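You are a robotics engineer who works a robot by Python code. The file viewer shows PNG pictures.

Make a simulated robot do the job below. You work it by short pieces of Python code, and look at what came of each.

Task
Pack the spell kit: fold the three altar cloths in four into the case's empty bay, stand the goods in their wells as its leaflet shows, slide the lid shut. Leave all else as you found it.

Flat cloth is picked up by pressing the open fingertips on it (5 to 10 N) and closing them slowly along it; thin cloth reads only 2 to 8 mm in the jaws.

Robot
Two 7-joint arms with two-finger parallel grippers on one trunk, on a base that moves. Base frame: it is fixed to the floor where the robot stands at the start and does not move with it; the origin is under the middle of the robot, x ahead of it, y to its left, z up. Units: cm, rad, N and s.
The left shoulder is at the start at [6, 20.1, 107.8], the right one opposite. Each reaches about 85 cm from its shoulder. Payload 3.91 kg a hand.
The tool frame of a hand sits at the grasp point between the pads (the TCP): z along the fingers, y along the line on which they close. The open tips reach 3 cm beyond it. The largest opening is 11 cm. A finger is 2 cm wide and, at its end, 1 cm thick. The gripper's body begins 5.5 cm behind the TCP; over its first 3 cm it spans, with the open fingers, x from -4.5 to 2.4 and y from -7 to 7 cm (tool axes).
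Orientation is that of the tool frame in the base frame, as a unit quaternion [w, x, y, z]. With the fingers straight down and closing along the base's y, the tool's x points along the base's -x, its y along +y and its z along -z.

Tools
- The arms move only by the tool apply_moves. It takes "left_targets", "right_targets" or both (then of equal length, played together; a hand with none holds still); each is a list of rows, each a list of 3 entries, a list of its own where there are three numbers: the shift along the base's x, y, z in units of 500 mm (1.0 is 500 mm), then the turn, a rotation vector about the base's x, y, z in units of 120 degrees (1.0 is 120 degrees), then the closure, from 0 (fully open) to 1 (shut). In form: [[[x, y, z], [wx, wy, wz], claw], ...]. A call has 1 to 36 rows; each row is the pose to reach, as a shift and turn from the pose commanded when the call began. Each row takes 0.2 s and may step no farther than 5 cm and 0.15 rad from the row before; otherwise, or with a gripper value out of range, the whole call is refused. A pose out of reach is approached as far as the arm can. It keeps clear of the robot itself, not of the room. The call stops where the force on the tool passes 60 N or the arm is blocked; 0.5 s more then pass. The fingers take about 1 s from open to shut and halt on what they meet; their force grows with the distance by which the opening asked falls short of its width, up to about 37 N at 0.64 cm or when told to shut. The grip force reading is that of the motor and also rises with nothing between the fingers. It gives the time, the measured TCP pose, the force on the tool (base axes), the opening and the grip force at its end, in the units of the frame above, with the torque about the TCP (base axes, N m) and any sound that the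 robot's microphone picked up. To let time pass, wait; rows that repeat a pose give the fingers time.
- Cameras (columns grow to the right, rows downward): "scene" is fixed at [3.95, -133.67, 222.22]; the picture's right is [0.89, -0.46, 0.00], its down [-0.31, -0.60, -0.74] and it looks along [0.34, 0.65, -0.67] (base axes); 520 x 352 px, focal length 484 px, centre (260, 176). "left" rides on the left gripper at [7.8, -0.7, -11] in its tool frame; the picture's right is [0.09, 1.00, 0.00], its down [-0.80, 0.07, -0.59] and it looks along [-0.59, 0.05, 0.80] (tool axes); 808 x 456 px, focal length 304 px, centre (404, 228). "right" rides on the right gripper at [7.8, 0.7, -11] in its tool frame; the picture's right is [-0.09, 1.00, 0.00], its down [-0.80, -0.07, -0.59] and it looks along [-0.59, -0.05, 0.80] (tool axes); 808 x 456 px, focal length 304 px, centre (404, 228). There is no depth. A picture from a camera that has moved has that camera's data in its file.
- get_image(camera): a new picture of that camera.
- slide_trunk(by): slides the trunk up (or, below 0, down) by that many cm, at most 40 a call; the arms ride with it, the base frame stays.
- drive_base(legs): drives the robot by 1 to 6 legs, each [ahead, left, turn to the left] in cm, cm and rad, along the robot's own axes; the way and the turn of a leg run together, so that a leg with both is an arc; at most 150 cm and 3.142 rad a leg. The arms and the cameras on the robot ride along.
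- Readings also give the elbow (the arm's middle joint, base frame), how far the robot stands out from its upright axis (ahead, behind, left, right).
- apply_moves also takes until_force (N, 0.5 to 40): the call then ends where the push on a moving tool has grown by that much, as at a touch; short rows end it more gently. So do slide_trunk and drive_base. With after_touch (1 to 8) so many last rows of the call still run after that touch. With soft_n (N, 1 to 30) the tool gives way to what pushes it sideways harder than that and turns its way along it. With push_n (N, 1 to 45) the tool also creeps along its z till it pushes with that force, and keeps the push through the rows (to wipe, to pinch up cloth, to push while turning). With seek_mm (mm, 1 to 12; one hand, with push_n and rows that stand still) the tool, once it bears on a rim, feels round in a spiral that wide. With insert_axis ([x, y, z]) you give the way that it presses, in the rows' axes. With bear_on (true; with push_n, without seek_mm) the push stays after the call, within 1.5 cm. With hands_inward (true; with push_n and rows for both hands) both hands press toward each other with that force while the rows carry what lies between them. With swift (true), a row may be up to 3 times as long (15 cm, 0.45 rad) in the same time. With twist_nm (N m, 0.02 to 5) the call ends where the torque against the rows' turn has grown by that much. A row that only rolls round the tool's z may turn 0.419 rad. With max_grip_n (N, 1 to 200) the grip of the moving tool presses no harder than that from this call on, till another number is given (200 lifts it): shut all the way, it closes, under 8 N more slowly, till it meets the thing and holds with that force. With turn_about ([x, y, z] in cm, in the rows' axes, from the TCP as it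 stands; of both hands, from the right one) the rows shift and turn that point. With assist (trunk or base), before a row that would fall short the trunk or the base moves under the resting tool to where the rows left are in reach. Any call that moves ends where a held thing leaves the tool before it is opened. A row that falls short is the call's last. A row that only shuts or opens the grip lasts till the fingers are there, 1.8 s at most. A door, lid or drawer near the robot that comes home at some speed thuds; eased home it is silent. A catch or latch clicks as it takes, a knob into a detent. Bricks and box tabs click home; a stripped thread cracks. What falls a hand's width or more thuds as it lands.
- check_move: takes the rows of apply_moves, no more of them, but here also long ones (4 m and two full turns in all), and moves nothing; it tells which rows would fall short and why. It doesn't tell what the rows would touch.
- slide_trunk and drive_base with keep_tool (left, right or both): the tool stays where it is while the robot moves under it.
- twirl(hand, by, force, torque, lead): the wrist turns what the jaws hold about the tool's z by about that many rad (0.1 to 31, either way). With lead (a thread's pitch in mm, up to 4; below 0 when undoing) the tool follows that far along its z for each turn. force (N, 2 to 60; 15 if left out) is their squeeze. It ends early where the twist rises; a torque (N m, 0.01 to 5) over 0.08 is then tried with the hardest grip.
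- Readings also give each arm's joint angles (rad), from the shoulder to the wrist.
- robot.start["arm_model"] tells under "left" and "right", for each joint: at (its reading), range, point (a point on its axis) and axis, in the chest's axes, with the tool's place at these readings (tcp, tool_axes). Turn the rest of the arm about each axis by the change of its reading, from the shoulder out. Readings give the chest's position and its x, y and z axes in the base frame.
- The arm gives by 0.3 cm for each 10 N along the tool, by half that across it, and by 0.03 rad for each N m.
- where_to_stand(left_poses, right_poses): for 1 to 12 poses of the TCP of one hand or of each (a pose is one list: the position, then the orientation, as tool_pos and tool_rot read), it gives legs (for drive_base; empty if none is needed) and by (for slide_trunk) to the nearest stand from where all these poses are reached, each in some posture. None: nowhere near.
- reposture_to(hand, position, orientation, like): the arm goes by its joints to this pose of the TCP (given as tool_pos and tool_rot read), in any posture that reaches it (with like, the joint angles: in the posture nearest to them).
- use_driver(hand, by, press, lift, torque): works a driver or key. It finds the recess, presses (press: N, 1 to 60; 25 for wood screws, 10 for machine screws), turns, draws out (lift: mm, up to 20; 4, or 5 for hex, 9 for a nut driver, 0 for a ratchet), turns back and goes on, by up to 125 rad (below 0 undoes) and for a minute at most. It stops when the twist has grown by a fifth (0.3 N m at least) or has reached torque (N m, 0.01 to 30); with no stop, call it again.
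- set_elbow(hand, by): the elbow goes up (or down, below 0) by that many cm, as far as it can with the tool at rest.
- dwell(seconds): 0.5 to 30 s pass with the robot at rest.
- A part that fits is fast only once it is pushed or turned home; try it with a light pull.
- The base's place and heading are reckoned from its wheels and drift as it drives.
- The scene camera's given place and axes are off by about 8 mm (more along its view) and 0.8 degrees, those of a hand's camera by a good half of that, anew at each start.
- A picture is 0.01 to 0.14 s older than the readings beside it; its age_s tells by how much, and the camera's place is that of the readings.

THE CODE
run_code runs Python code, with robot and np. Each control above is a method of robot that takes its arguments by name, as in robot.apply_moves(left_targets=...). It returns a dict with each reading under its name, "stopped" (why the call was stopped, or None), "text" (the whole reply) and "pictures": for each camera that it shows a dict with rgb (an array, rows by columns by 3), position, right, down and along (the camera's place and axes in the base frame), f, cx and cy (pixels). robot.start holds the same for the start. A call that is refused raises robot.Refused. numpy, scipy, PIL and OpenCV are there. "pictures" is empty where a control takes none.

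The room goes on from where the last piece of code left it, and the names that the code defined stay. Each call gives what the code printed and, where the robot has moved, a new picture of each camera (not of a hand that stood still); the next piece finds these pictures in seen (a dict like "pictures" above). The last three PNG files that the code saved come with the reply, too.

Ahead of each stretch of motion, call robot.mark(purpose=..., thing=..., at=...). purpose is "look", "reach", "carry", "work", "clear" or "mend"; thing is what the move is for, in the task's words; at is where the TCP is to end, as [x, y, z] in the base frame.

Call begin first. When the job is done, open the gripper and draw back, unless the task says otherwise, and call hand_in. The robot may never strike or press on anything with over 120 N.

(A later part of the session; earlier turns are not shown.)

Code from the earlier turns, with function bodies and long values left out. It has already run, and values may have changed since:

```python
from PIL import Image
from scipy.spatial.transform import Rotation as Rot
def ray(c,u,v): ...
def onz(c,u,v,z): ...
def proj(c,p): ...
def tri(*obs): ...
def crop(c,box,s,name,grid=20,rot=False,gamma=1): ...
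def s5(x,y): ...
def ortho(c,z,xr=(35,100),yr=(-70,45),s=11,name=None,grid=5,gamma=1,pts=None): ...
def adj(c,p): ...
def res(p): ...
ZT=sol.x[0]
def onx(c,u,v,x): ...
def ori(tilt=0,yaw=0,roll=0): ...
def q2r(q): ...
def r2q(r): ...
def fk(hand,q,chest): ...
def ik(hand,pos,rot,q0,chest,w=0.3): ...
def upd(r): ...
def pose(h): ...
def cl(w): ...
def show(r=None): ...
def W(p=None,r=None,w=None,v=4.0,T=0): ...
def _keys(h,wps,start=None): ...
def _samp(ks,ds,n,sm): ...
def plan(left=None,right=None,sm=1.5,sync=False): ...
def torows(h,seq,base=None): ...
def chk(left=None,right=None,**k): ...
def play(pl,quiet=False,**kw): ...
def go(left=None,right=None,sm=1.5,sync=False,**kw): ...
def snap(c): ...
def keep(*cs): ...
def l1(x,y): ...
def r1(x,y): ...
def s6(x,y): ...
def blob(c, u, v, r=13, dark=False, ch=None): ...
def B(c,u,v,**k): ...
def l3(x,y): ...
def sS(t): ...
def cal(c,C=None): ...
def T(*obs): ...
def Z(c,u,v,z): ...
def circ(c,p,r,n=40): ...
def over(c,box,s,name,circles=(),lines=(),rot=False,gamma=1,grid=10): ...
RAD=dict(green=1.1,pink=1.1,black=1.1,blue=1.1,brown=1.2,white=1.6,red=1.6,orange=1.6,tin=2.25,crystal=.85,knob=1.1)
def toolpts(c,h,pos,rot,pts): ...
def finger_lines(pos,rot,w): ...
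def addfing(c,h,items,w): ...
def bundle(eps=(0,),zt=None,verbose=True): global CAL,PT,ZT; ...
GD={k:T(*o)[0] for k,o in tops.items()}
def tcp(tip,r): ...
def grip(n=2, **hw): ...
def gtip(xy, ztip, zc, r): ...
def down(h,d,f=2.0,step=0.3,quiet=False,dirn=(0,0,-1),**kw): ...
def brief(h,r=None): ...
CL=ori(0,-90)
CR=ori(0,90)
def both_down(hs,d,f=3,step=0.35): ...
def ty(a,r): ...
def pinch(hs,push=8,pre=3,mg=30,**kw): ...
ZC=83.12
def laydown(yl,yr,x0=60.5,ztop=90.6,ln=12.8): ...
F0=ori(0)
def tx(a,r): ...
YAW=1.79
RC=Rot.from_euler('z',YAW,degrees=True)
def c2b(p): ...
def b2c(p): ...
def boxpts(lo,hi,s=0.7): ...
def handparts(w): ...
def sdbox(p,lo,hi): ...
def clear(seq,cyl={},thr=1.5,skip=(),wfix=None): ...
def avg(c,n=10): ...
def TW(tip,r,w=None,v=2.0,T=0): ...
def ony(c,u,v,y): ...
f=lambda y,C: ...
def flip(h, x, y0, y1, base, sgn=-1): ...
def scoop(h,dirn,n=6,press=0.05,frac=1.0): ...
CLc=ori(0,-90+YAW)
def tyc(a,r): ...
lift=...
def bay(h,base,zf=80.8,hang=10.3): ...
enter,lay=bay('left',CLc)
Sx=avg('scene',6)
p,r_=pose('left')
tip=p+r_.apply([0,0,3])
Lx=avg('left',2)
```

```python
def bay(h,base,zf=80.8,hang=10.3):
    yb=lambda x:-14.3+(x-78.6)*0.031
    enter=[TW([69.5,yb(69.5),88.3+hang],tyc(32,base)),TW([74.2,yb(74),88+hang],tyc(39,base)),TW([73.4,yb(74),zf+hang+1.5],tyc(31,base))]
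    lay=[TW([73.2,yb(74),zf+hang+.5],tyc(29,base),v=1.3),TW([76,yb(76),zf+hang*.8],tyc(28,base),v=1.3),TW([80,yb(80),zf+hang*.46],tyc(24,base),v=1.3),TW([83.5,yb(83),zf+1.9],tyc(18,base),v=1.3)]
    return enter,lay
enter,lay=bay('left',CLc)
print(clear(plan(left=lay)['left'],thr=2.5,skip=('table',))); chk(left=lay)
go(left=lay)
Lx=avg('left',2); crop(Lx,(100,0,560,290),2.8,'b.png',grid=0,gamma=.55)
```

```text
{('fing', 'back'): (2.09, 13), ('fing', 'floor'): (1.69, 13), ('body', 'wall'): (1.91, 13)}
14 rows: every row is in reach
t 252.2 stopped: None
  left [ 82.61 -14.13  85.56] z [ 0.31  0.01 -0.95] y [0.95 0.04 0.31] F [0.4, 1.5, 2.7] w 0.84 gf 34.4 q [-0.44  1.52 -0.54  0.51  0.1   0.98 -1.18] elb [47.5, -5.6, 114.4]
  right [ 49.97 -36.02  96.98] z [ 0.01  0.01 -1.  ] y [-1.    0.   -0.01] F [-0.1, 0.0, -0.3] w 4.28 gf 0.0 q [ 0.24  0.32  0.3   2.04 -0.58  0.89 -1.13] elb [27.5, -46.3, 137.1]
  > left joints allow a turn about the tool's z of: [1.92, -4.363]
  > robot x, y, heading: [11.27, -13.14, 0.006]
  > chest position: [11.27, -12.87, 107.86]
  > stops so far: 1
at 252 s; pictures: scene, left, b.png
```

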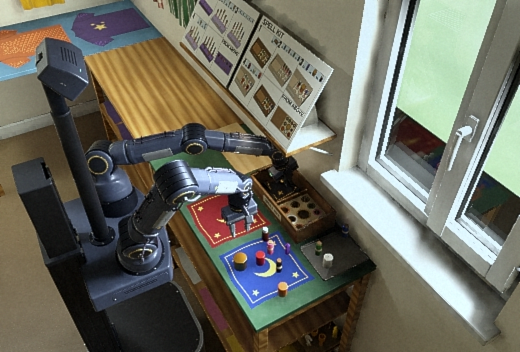

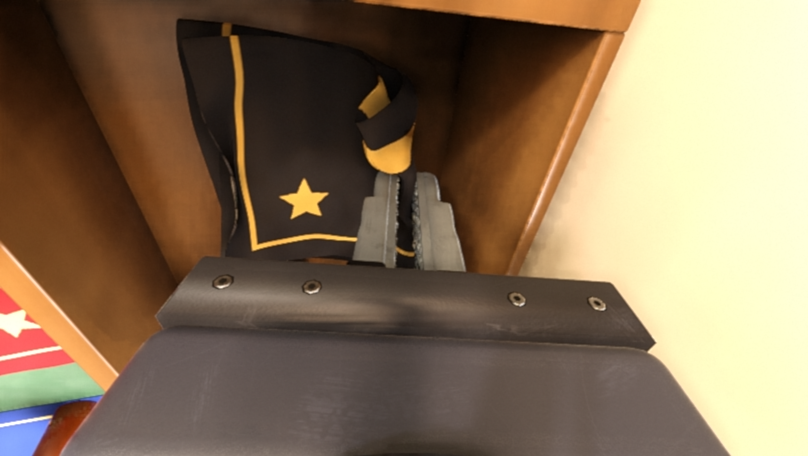

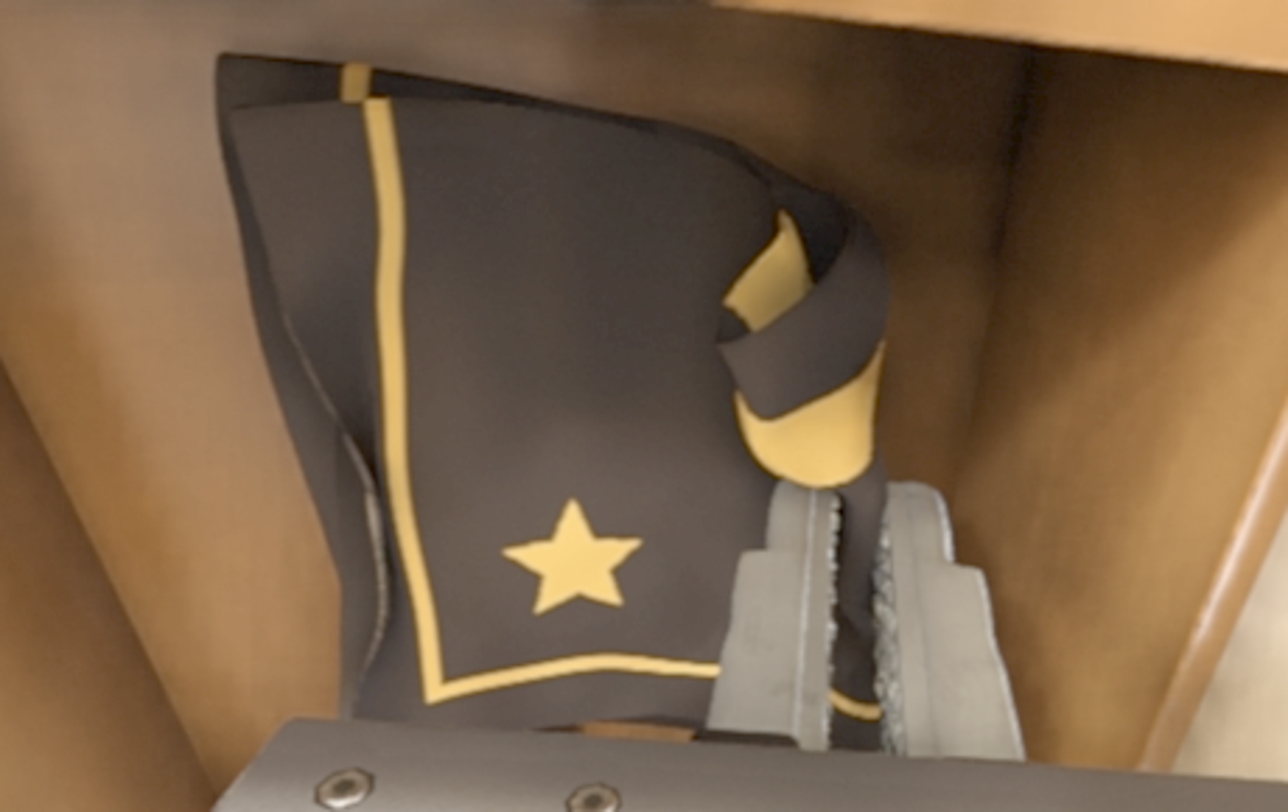

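```python
def letgo(base,zf=80.8):
    return [TW([83.5,-14.15,zf+2.1],tyc(18,base),1.9,T=2.5),TW([84.4,-14.15,zf+3.2],tyc(21,base),v=1),TW([84.2,-14.15,zf+6],tyc(25,base),v=1.5),TW([79,-14,90],tyc(28,base),3,v=2.5)]
lw=letgo(CLc); print(clear(plan(left=lw)['left'],thr=2.5,skip=('table',))); chk(left=lw)
robot.mark(purpose='clear',thing='the black altar cloth in the bay',at=list(lw[-1]['p']))
go(left=lw,quiet=True); brief('left')
Lx=avg('left',2); crop(Lx,(200,0,600,290),3,'b.png',grid=0,gamma=.55); Sx=avg('scene',4); crop(Sx,(240,145,320,220),12,'a.png',grid=0,gamma=.55)
```

```text
{('fing', 'back'): (0.42, 4), ('fing', 'floor'): (1.65, 1), ('body', 'wall'): (1.74, 3), ('wrist', 'shelf'): (1.92, 9)}
10 rows: every row is in reach
left t 254.6 [ 77.54 -14.01  92.69] F [0.5, 1.3, 2.3] w 2.82 gf 0.1 | None
at 255 s; pictures: scene, left, b.png, a.png
```

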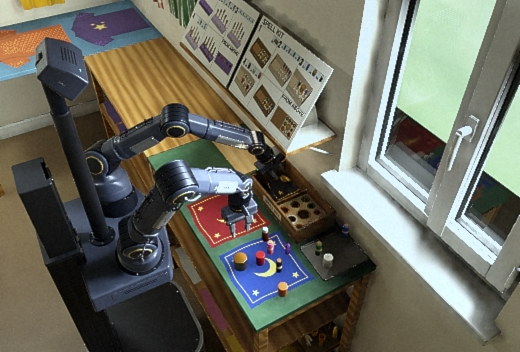

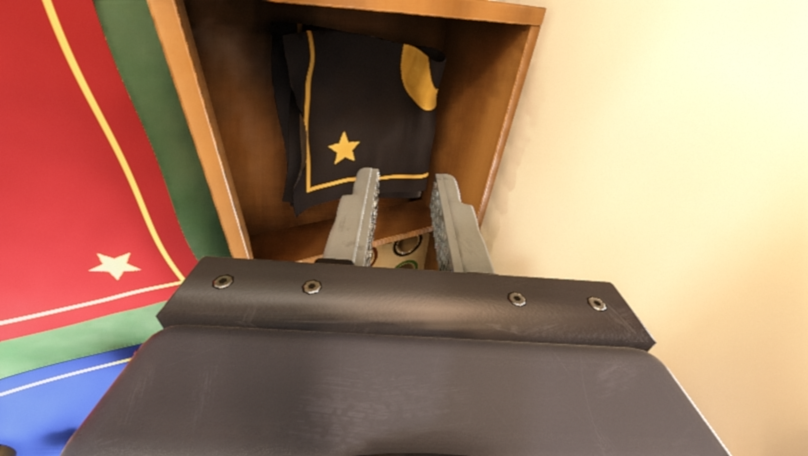

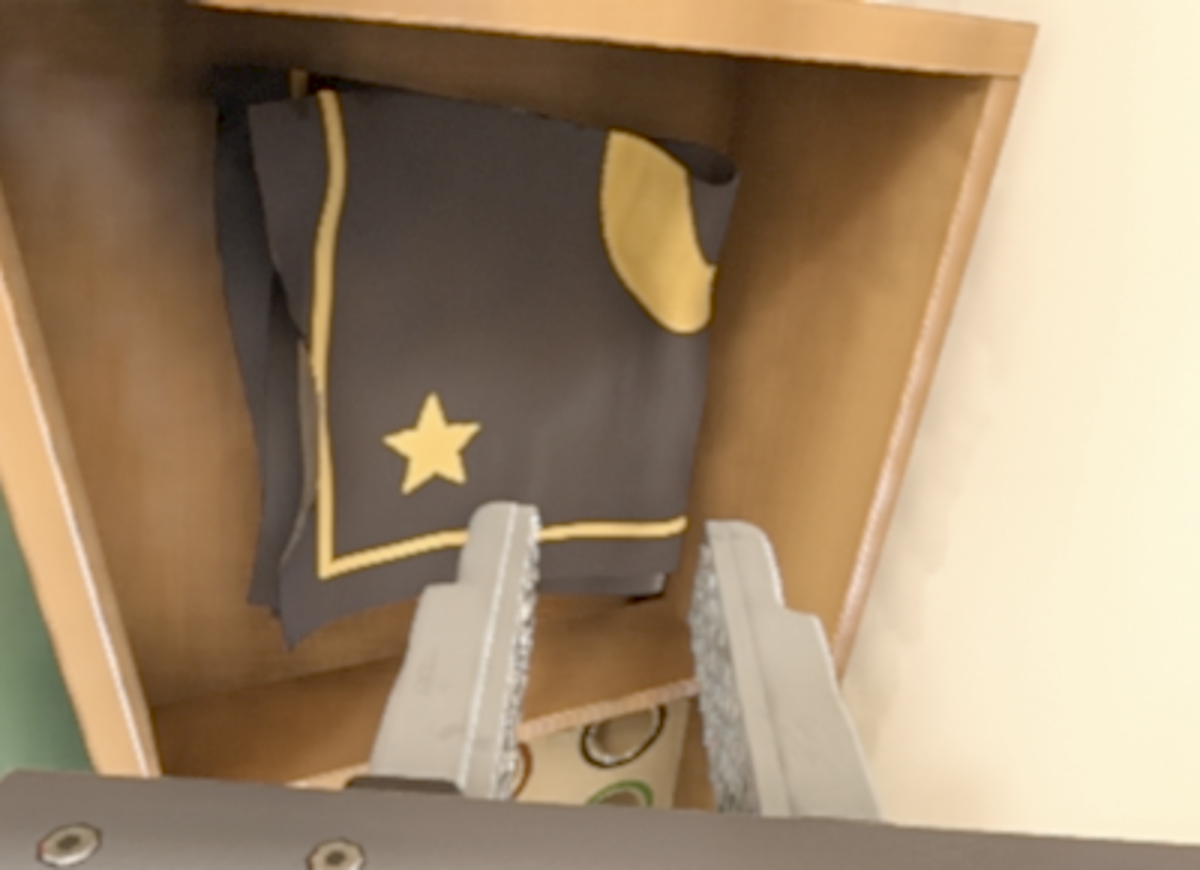

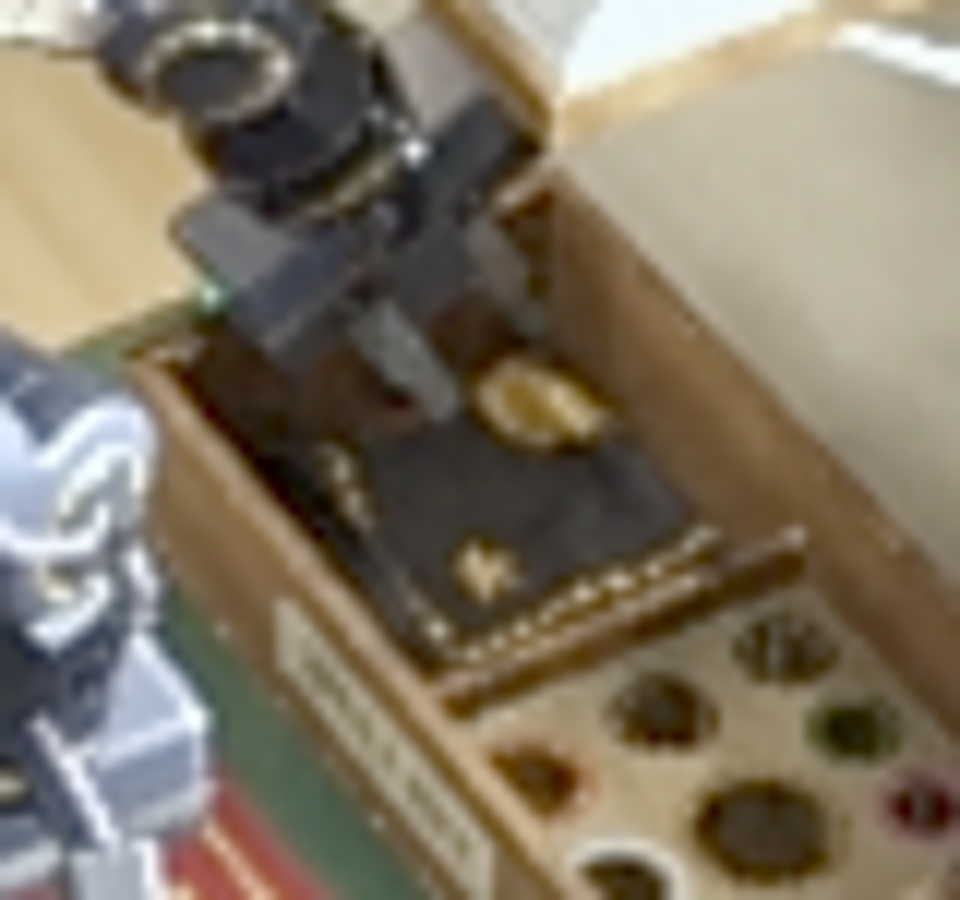

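```python
print(PT['RSfl'].round(2),PT['RSfr'].round(2),PT['RSbl'].round(2),PT['RSbr'].round(2))
GOODS={k:(GD[k],RAD[k]+.1,GD[k][2]+(.6 if k in('red','orange') else 0)) for k in('brown','pink','red','black','orange','tin','crystal')}
XM=54.5
lw=[TW([66,-10,91.5],tyc(15,CLc),4.2,v=3.5),W([XM,-7,90],CL),W([XM,-7,84.4],v=2.5)]
rw=[W(T=2),W([XM,-23,91],CR,4.2,v=2.5),W([XM,-23,84.4],v=2.5)]
pl=plan(left=lw,right=rw); print(clear(pl['left'],GOODS,2.5,('table',)),clear(pl['right'],GOODS,2.5,('table',))); chk(left=lw,right=rw)
robot.mark(purpose='reach',thing='the red altar cloth',at=[XM,-23,ZC])
play(pl,quiet=True)
r=both_down(('left','right'),1.8); brief('left'); brief('right')
robot.mark(purpose='work',thing='pinch the red altar cloth on its middle line',at=[XM,-23,ZC])
r=pinch(('left','right'),push=8,quiet=True); brief('left'); brief('right')
```

```text
[46.71 -6.98 79.86] [ 46.74 -22.67  79.88] [62.4  -7.22 79.84] [ 62.43 -22.96  79.85]
{('wrist', 'shelf'): (1.69, 1), ('fing', 'front'): (2.42, 2)} {}
13 rows: every row is in reach
left t 259.6 [54.48 -6.93 83.12] F [0.2, 0.1, 0.0] w 4.22 gf 0.1 | stopped in row 6 (left hand): the force on the tool changed by as much as was asked; the commanded pose now lies on the row's line, as far along as the tool got
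right t 259.6 [ 54.48 -22.91  83.14] F [-0.1, -0.2, -0.1] w 4.28 gf 0.1 | stopped in row 6 (left hand): the force on the tool changed by as much as was asked; the commanded pose now lies on the row's line, as far along as the tool got
left t 262.2 [54.49 -6.99 83.08] F [-1.1, 0.2, 7.5] w 0.19 gf 37.5 | None
right t 262.2 [ 54.57 -22.89  83.11] F [-0.6, 0.4, 6.1] w 0.19 gf 37.2 | None
at 262 s; pictures: scene, right, left
```

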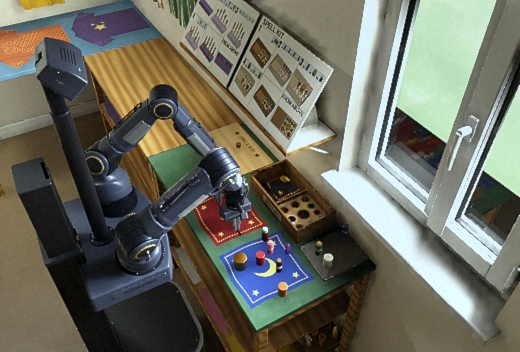

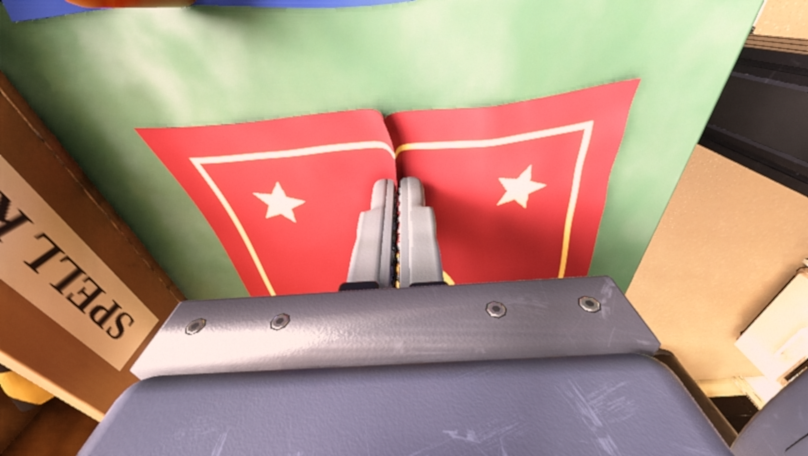

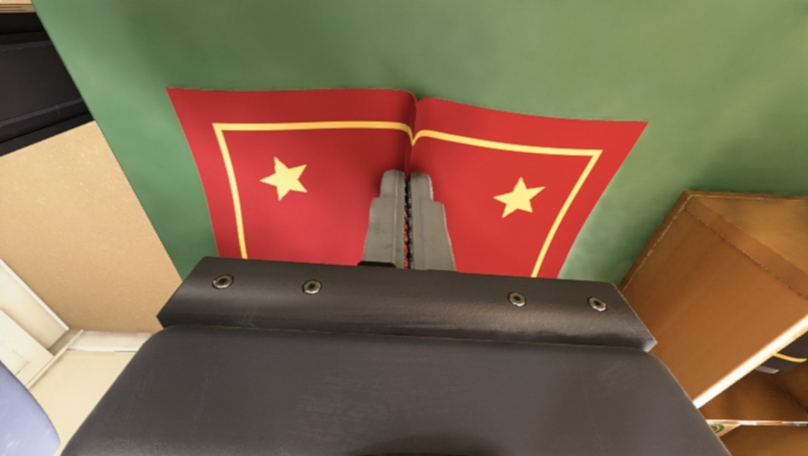

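```python
robot.mark(purpose='work',thing='fold the red altar cloth in half',at=[45.5,-14,83.6])
go(left=[W([56,-4,90],CL,v=2),W([60.5,2.0,95.8],v=2)],right=[W([56,-19.9,90],CR,v=2),W([60.5,-13.9,95.8],v=2)],sync=True,quiet=True); brief('left'); brief('right')
La,Ra=snap('left'),snap('right')
lw,rw=laydown(2.0,-13.9,60.5,90.6,13.5)
chk(left=lw,right=rw,sync=True)
go(left=lw,right=rw,sync=True,quiet=True); brief('left'); brief('right')
Image.fromarray(np.vstack([La['rgb'][20:260,200:700],Ra['rgb'][20:260,150:650]])).save('a.png')
```

```text
left t 264.9 [60.47  2.01 95.5 ] F [0.0, -0.2, -0.1] w 0.19 gf 37.3 | None
right t 264.9 [ 60.41 -13.93  95.53] F [-0.2, 0.1, -0.2] w 0.19 gf 36.9 | None
15 rows: every row is in reach
left t 269.1 [45.51  1.89 83.53] F [1.3, -0.4, -1.3] w 0.19 gf 36.9 | None
right t 269.1 [ 45.47 -13.88  83.63] F [-0.2, -0.3, 0.3] w 0.19 gf 36.6 | None
at 269 s; pictures: scene, right, left, a.png
```

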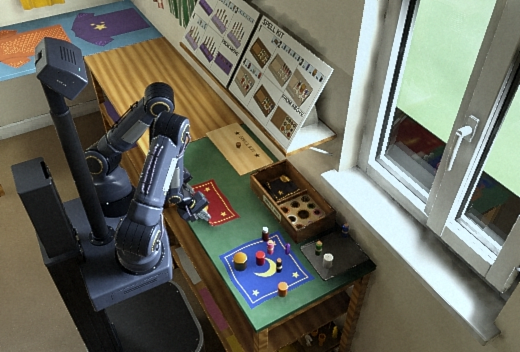

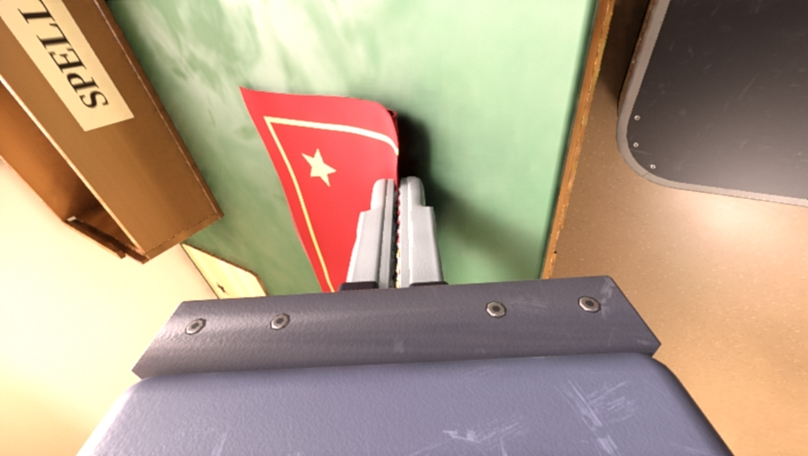

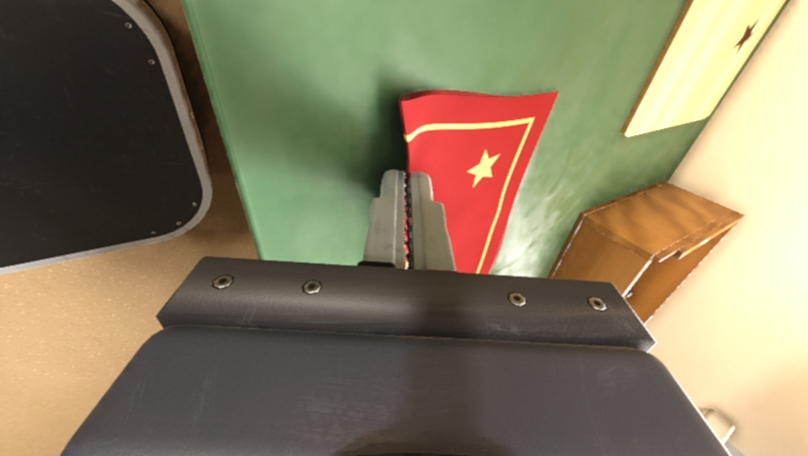

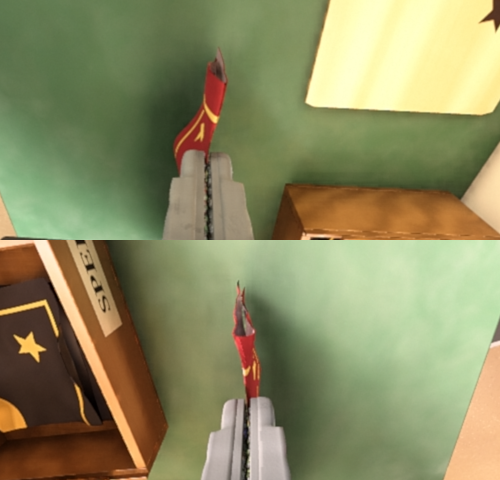

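```python
pl0,rl0=pose('left'); pr0,rr0=pose('right')
lw=[W(pl0+[0,0,.5],None,1.6,T=2.5),W(pl0+[-2,0,4.5],None,2,v=2),W([51,4.5,89],F0,4.8),W(T=3)]
rw=[W(pr0+[0,0,.5],None,1.6,T=2.5),W(pr0+[-2,0,4.5],None,2,v=2),W([46,-24,94],ty(15,ori(0,65))),W([52,-52,95],F0,5)]
pl=plan(left=lw,right=rw); print(clear(pl['right'],GOODS,2.5,('table',))); chk(left=lw,right=rw)
robot.mark(purpose='reach',thing='the left end of the half-folded red altar cloth',at=[52,5,ZC])
play(pl,quiet=True)
La=avg('left',2);_=ortho(cal(La),ZT+.3,(42,62),(-22,12),30,'a.png',grid=2,gamma=1)
```

```text
{}
22 rows: every row is in reach
at 275 s; pictures: scene, right, left, a.png
```

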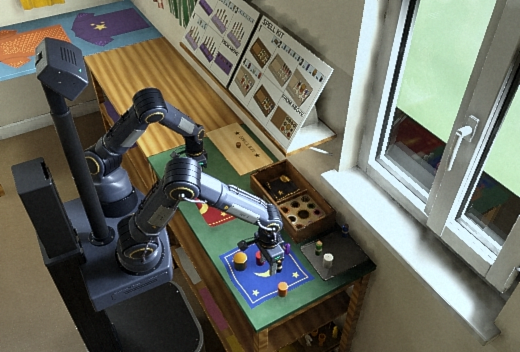

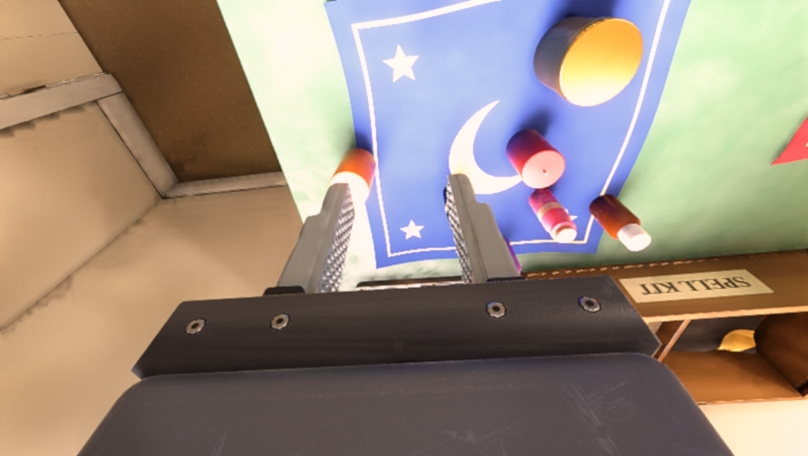

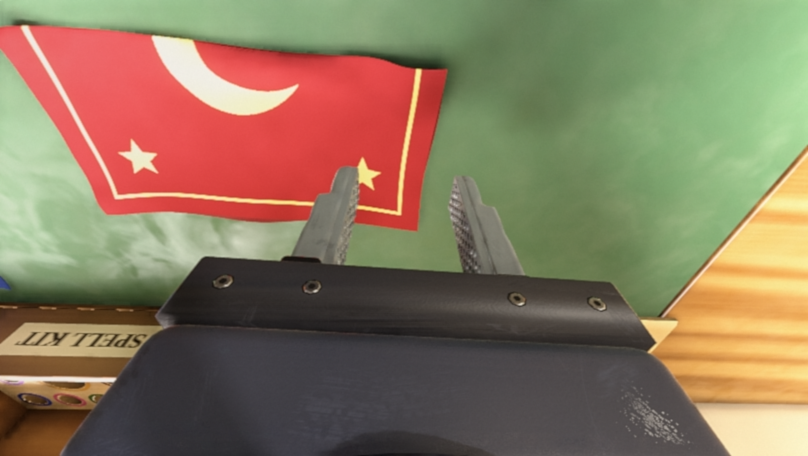

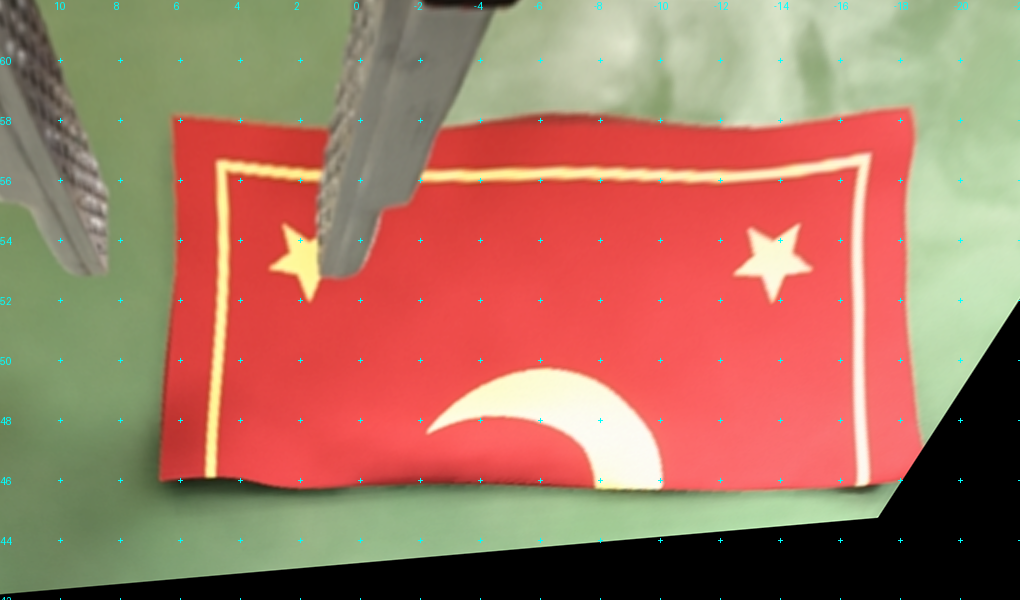

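```python
go(left=[W([51.9,4.95,86],F0,4.6,v=2),W([51.9,4.95,84.1],v=1.5)],quiet=True)
r=down('left',1.4,3,quiet=True); brief('left')
robot.mark(purpose='work',thing='fold the red altar cloth in four',at=[51.9,-17.3,84.2])
r=scoop('left',(0,-1,0),n=7,press=.18); brief('left')
La=snap('left')
lw=flip('left',51.9,2.8,-15.55,F0)
print(clear(plan(left=lw)['left'],GOODS,2.5,('table',))); chk(left=lw)
go(left=lw,quiet=True); brief('left')
Lb=snap('left'); Image.fromarray(np.hstack([La['rgb'][20:290,230:580],Lb['rgb'][20:290,230:580]])).resize((1400,540),Image.BICUBIC).save('a.png')
```

```text
left t 277.6 [51.87  5.02 83.12] F [-0.3, 0.4, 2.1] w 4.56 gf 0.0 | stopped in row 5 (left hand): the force on the tool changed by as much as was asked; the commanded pose now lies on the row's line, as far along as the tool got
left t 280.5 [51.87  2.97 83.12] F [-0.1, 2.0, 5.0] w 0.19 gf 35.0 | None
{}
20 rows: every row is in reach
left t 284.9 [ 51.86 -17.35  84.07] F [0.2, 0.4, -1.2] w 0.19 gf 34.8 | None
at 285 s; pictures: scene, left, a.png
```

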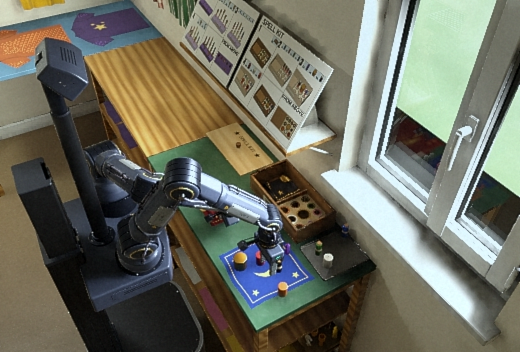

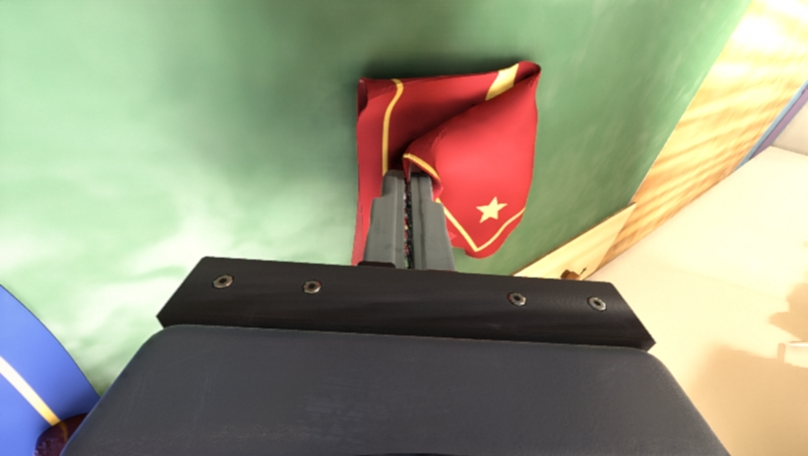

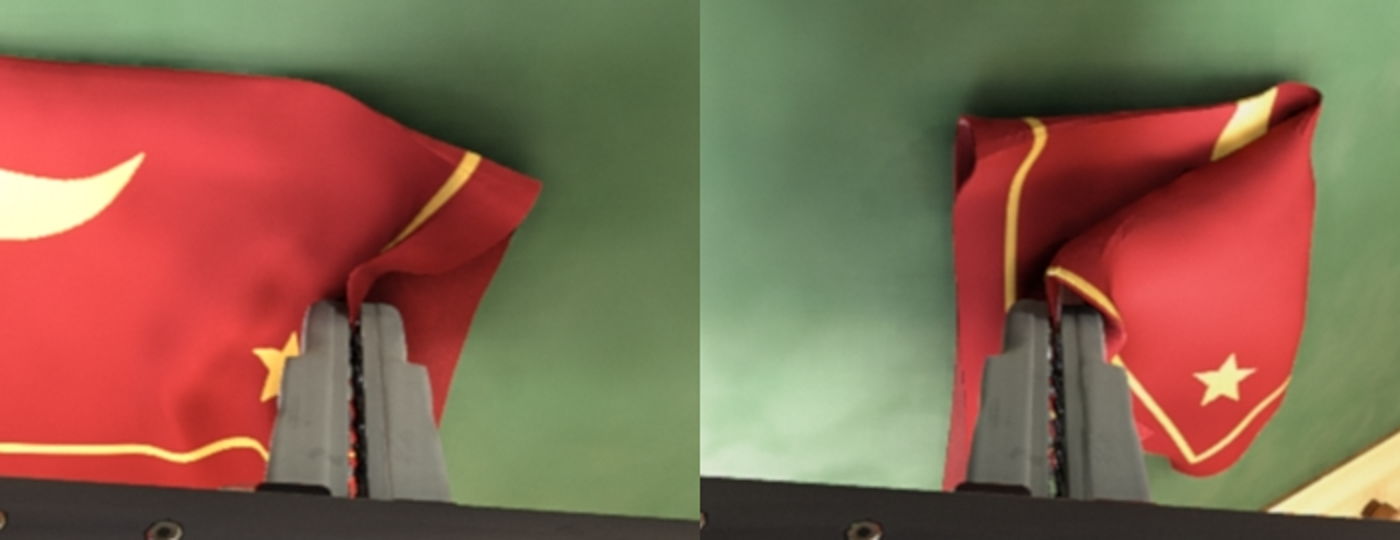

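```python
Lb=avg('left',3);_=ortho(cal(Lb),81.2,(42,64),(-22,2),40,'a.png',grid=2,gamma=1); crop(Lb,(330,40,570,290),4.5,'b.png',grid=0)
```

```text
at 285 s; pictures: a.png, b.png
```

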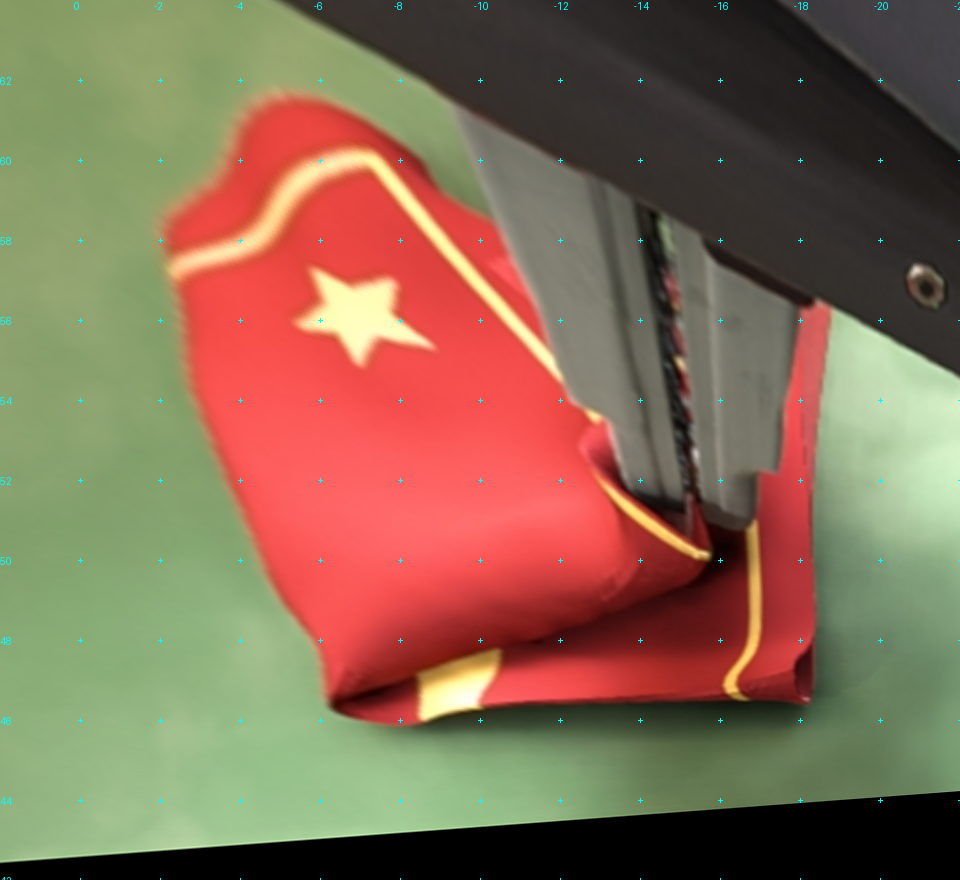

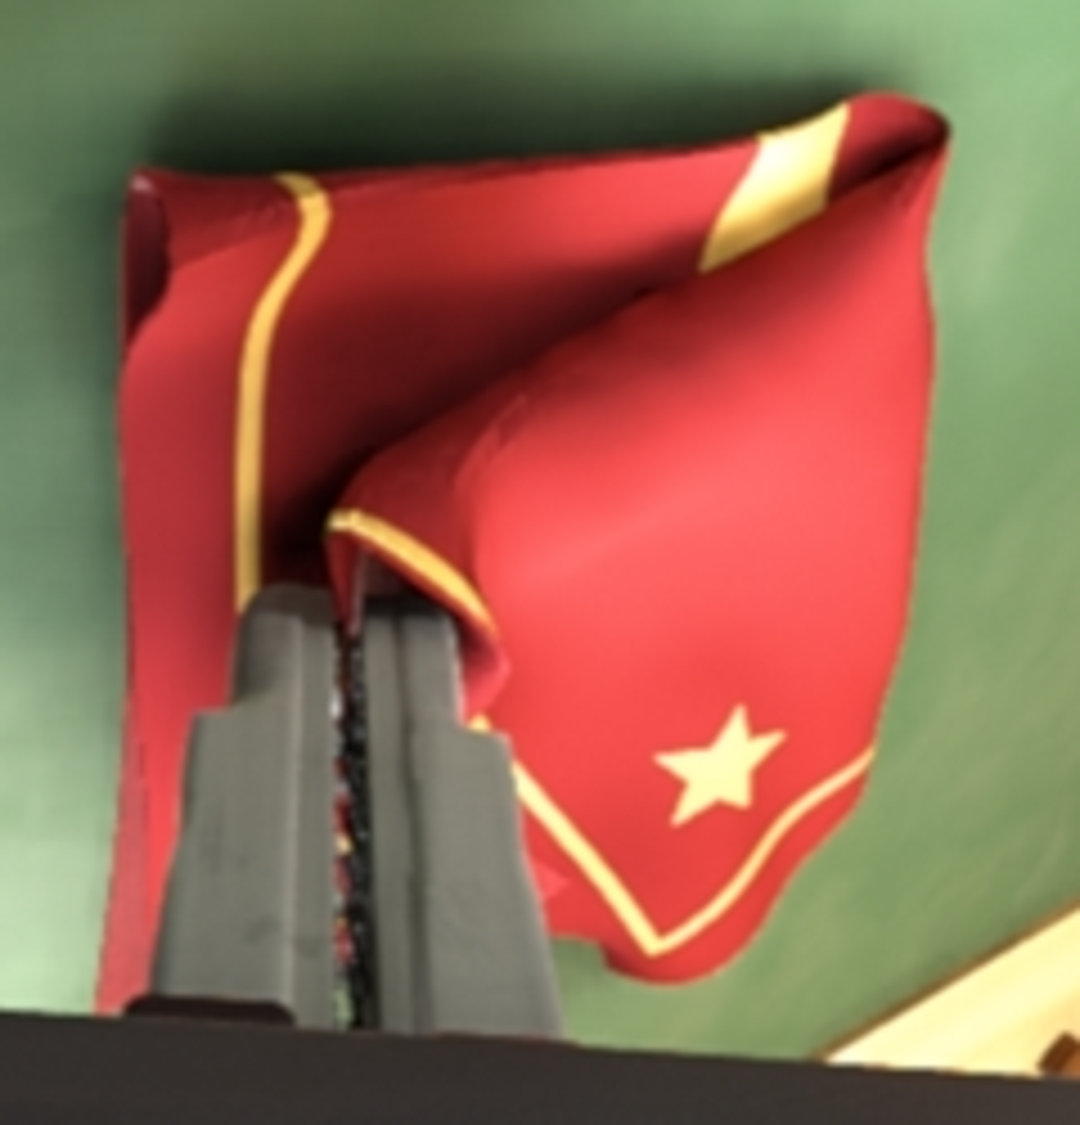

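```python
p,r_=pose('left')
robot.mark(purpose='mend',thing="set the red altar cloth's top layer straight",at=[54,-8,ZC])
lw=[W(p+[0,-.2,.2],None,1.5,T=2.5),W(p+[0,-4.5,.3],None,1.8,v=1.2),W(p+[0,-4.5,4.5],v=2.5),W([52,-10,91],ori(0,15),4)]
print(clear(plan(left=lw)['left'],GOODS,2.5,('table',)))
go(left=lw,quiet=True)
La=avg('left',2);_=ortho(cal(La),81,(42,64),(-22,2),40,'a.png',grid=2)
```

```text
{}
at 289 s; pictures: scene, left, a.png
```

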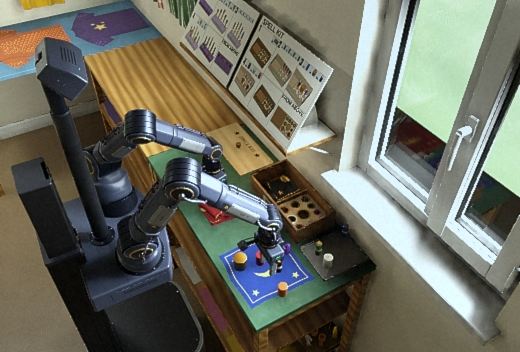

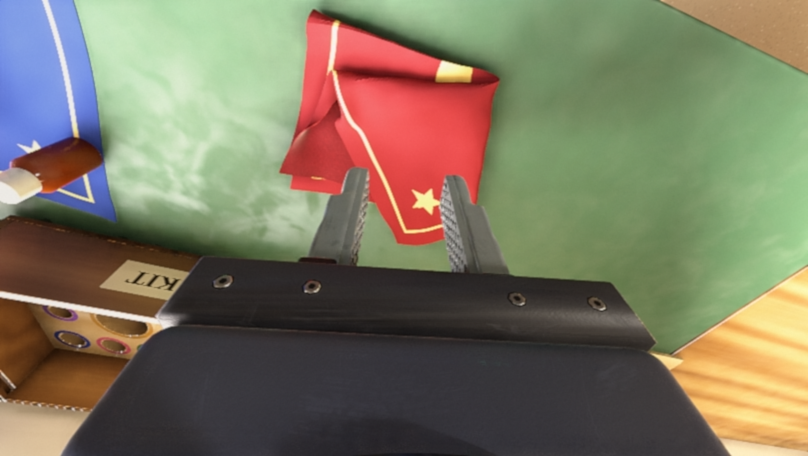

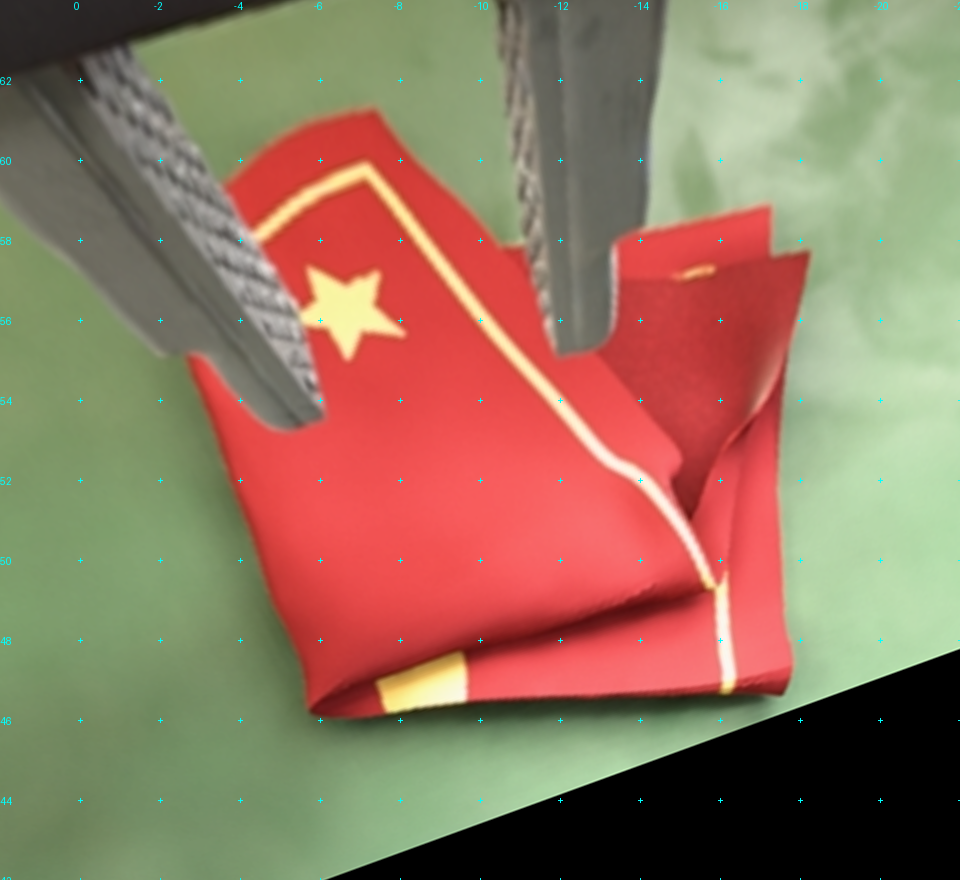

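```python
Y39=ori(0,39)
go(left=[W([56.7,-8.0,87],Y39,2.8,v=2),W([56.7,-8.0,84.3],v=1.5)],quiet=True)
r=down('left',1.6,3,quiet=True); brief('left')
r=pinch(('left',),push=6,quiet=True); brief('left')
La=snap('left')
go(left=[W([56.5,-8.3,85],v=1),W([55.6,-11.3,85.8],ori(0,20),v=1),W([53.3,-14.3,85],ori(0,-2),v=1),W([53.3,-14.3,83.7],v=1)],quiet=True); brief('left')
Lb=snap('left'); Image.fromarray(np.hstack([La['rgb'][0:290,230:630],Lb['rgb'][0:290,230:630]])).resize((1400,508),Image.BICUBIC).save('a.png')
```

```text
left t 292.4 [56.72 -8.01 83.33] F [0.4, -0.5, 0.9] w 2.67 gf 0.1 | stopped in row 6 (left hand): the force on the tool changed by as much as was asked; the commanded pose now lies on the row's line, as far along as the tool got
left t 294.4 [56.78 -8.04 83.25] F [0.1, -1.4, 7.1] w 0.15 gf 37.2 | None
left t 297.1 [ 53.22 -14.29  83.46] F [0.0, 0.7, 2.5] w 0.15 gf 36.6 | None
at 297 s; pictures: scene, left, a.png
```

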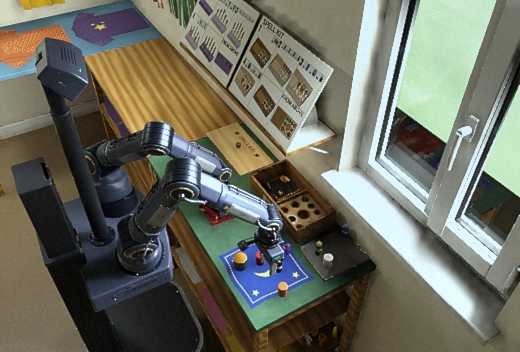

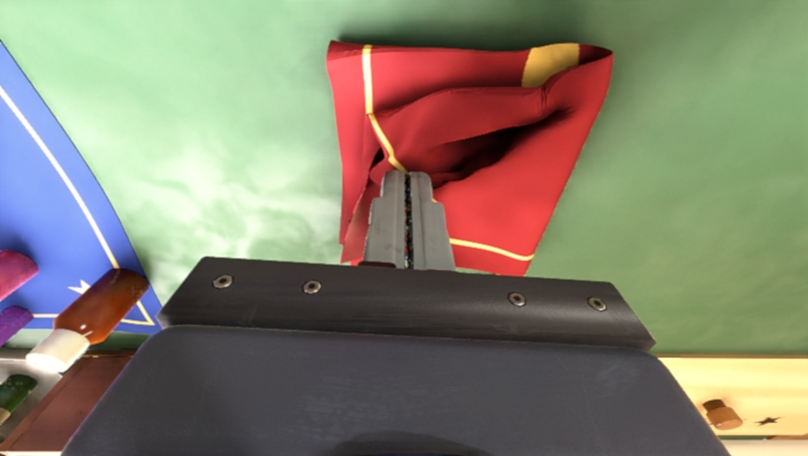

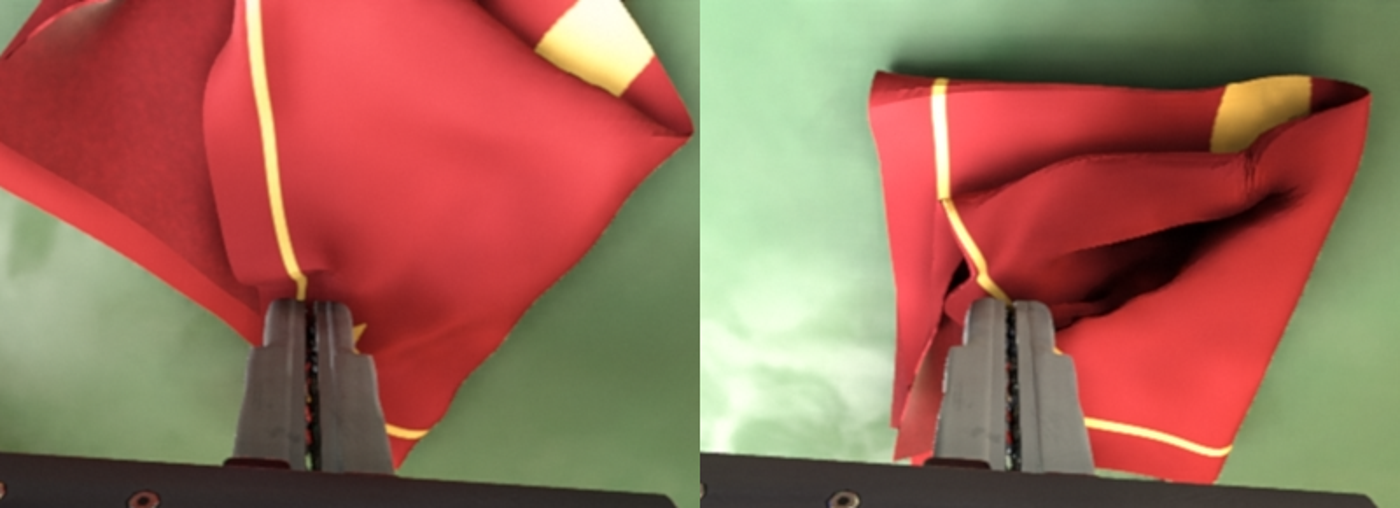

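```python
p,_=pose('left')
go(left=[W(p+[0,-.5,0],None,2.6,T=3),W(p+[0,-.5,3],v=1.5),W([50.5,-13,90],F0,4,v=2)],quiet=True)
La=avg('left',2);_=ortho(cal(La),81,(42,64),(-22,2),40,'a.png',grid=2); crop(La,(250,30,600,290),3.4,'b.png',grid=0,rot=True)
```

```text
at 300 s; pictures: scene, left, a.png, b.png
```

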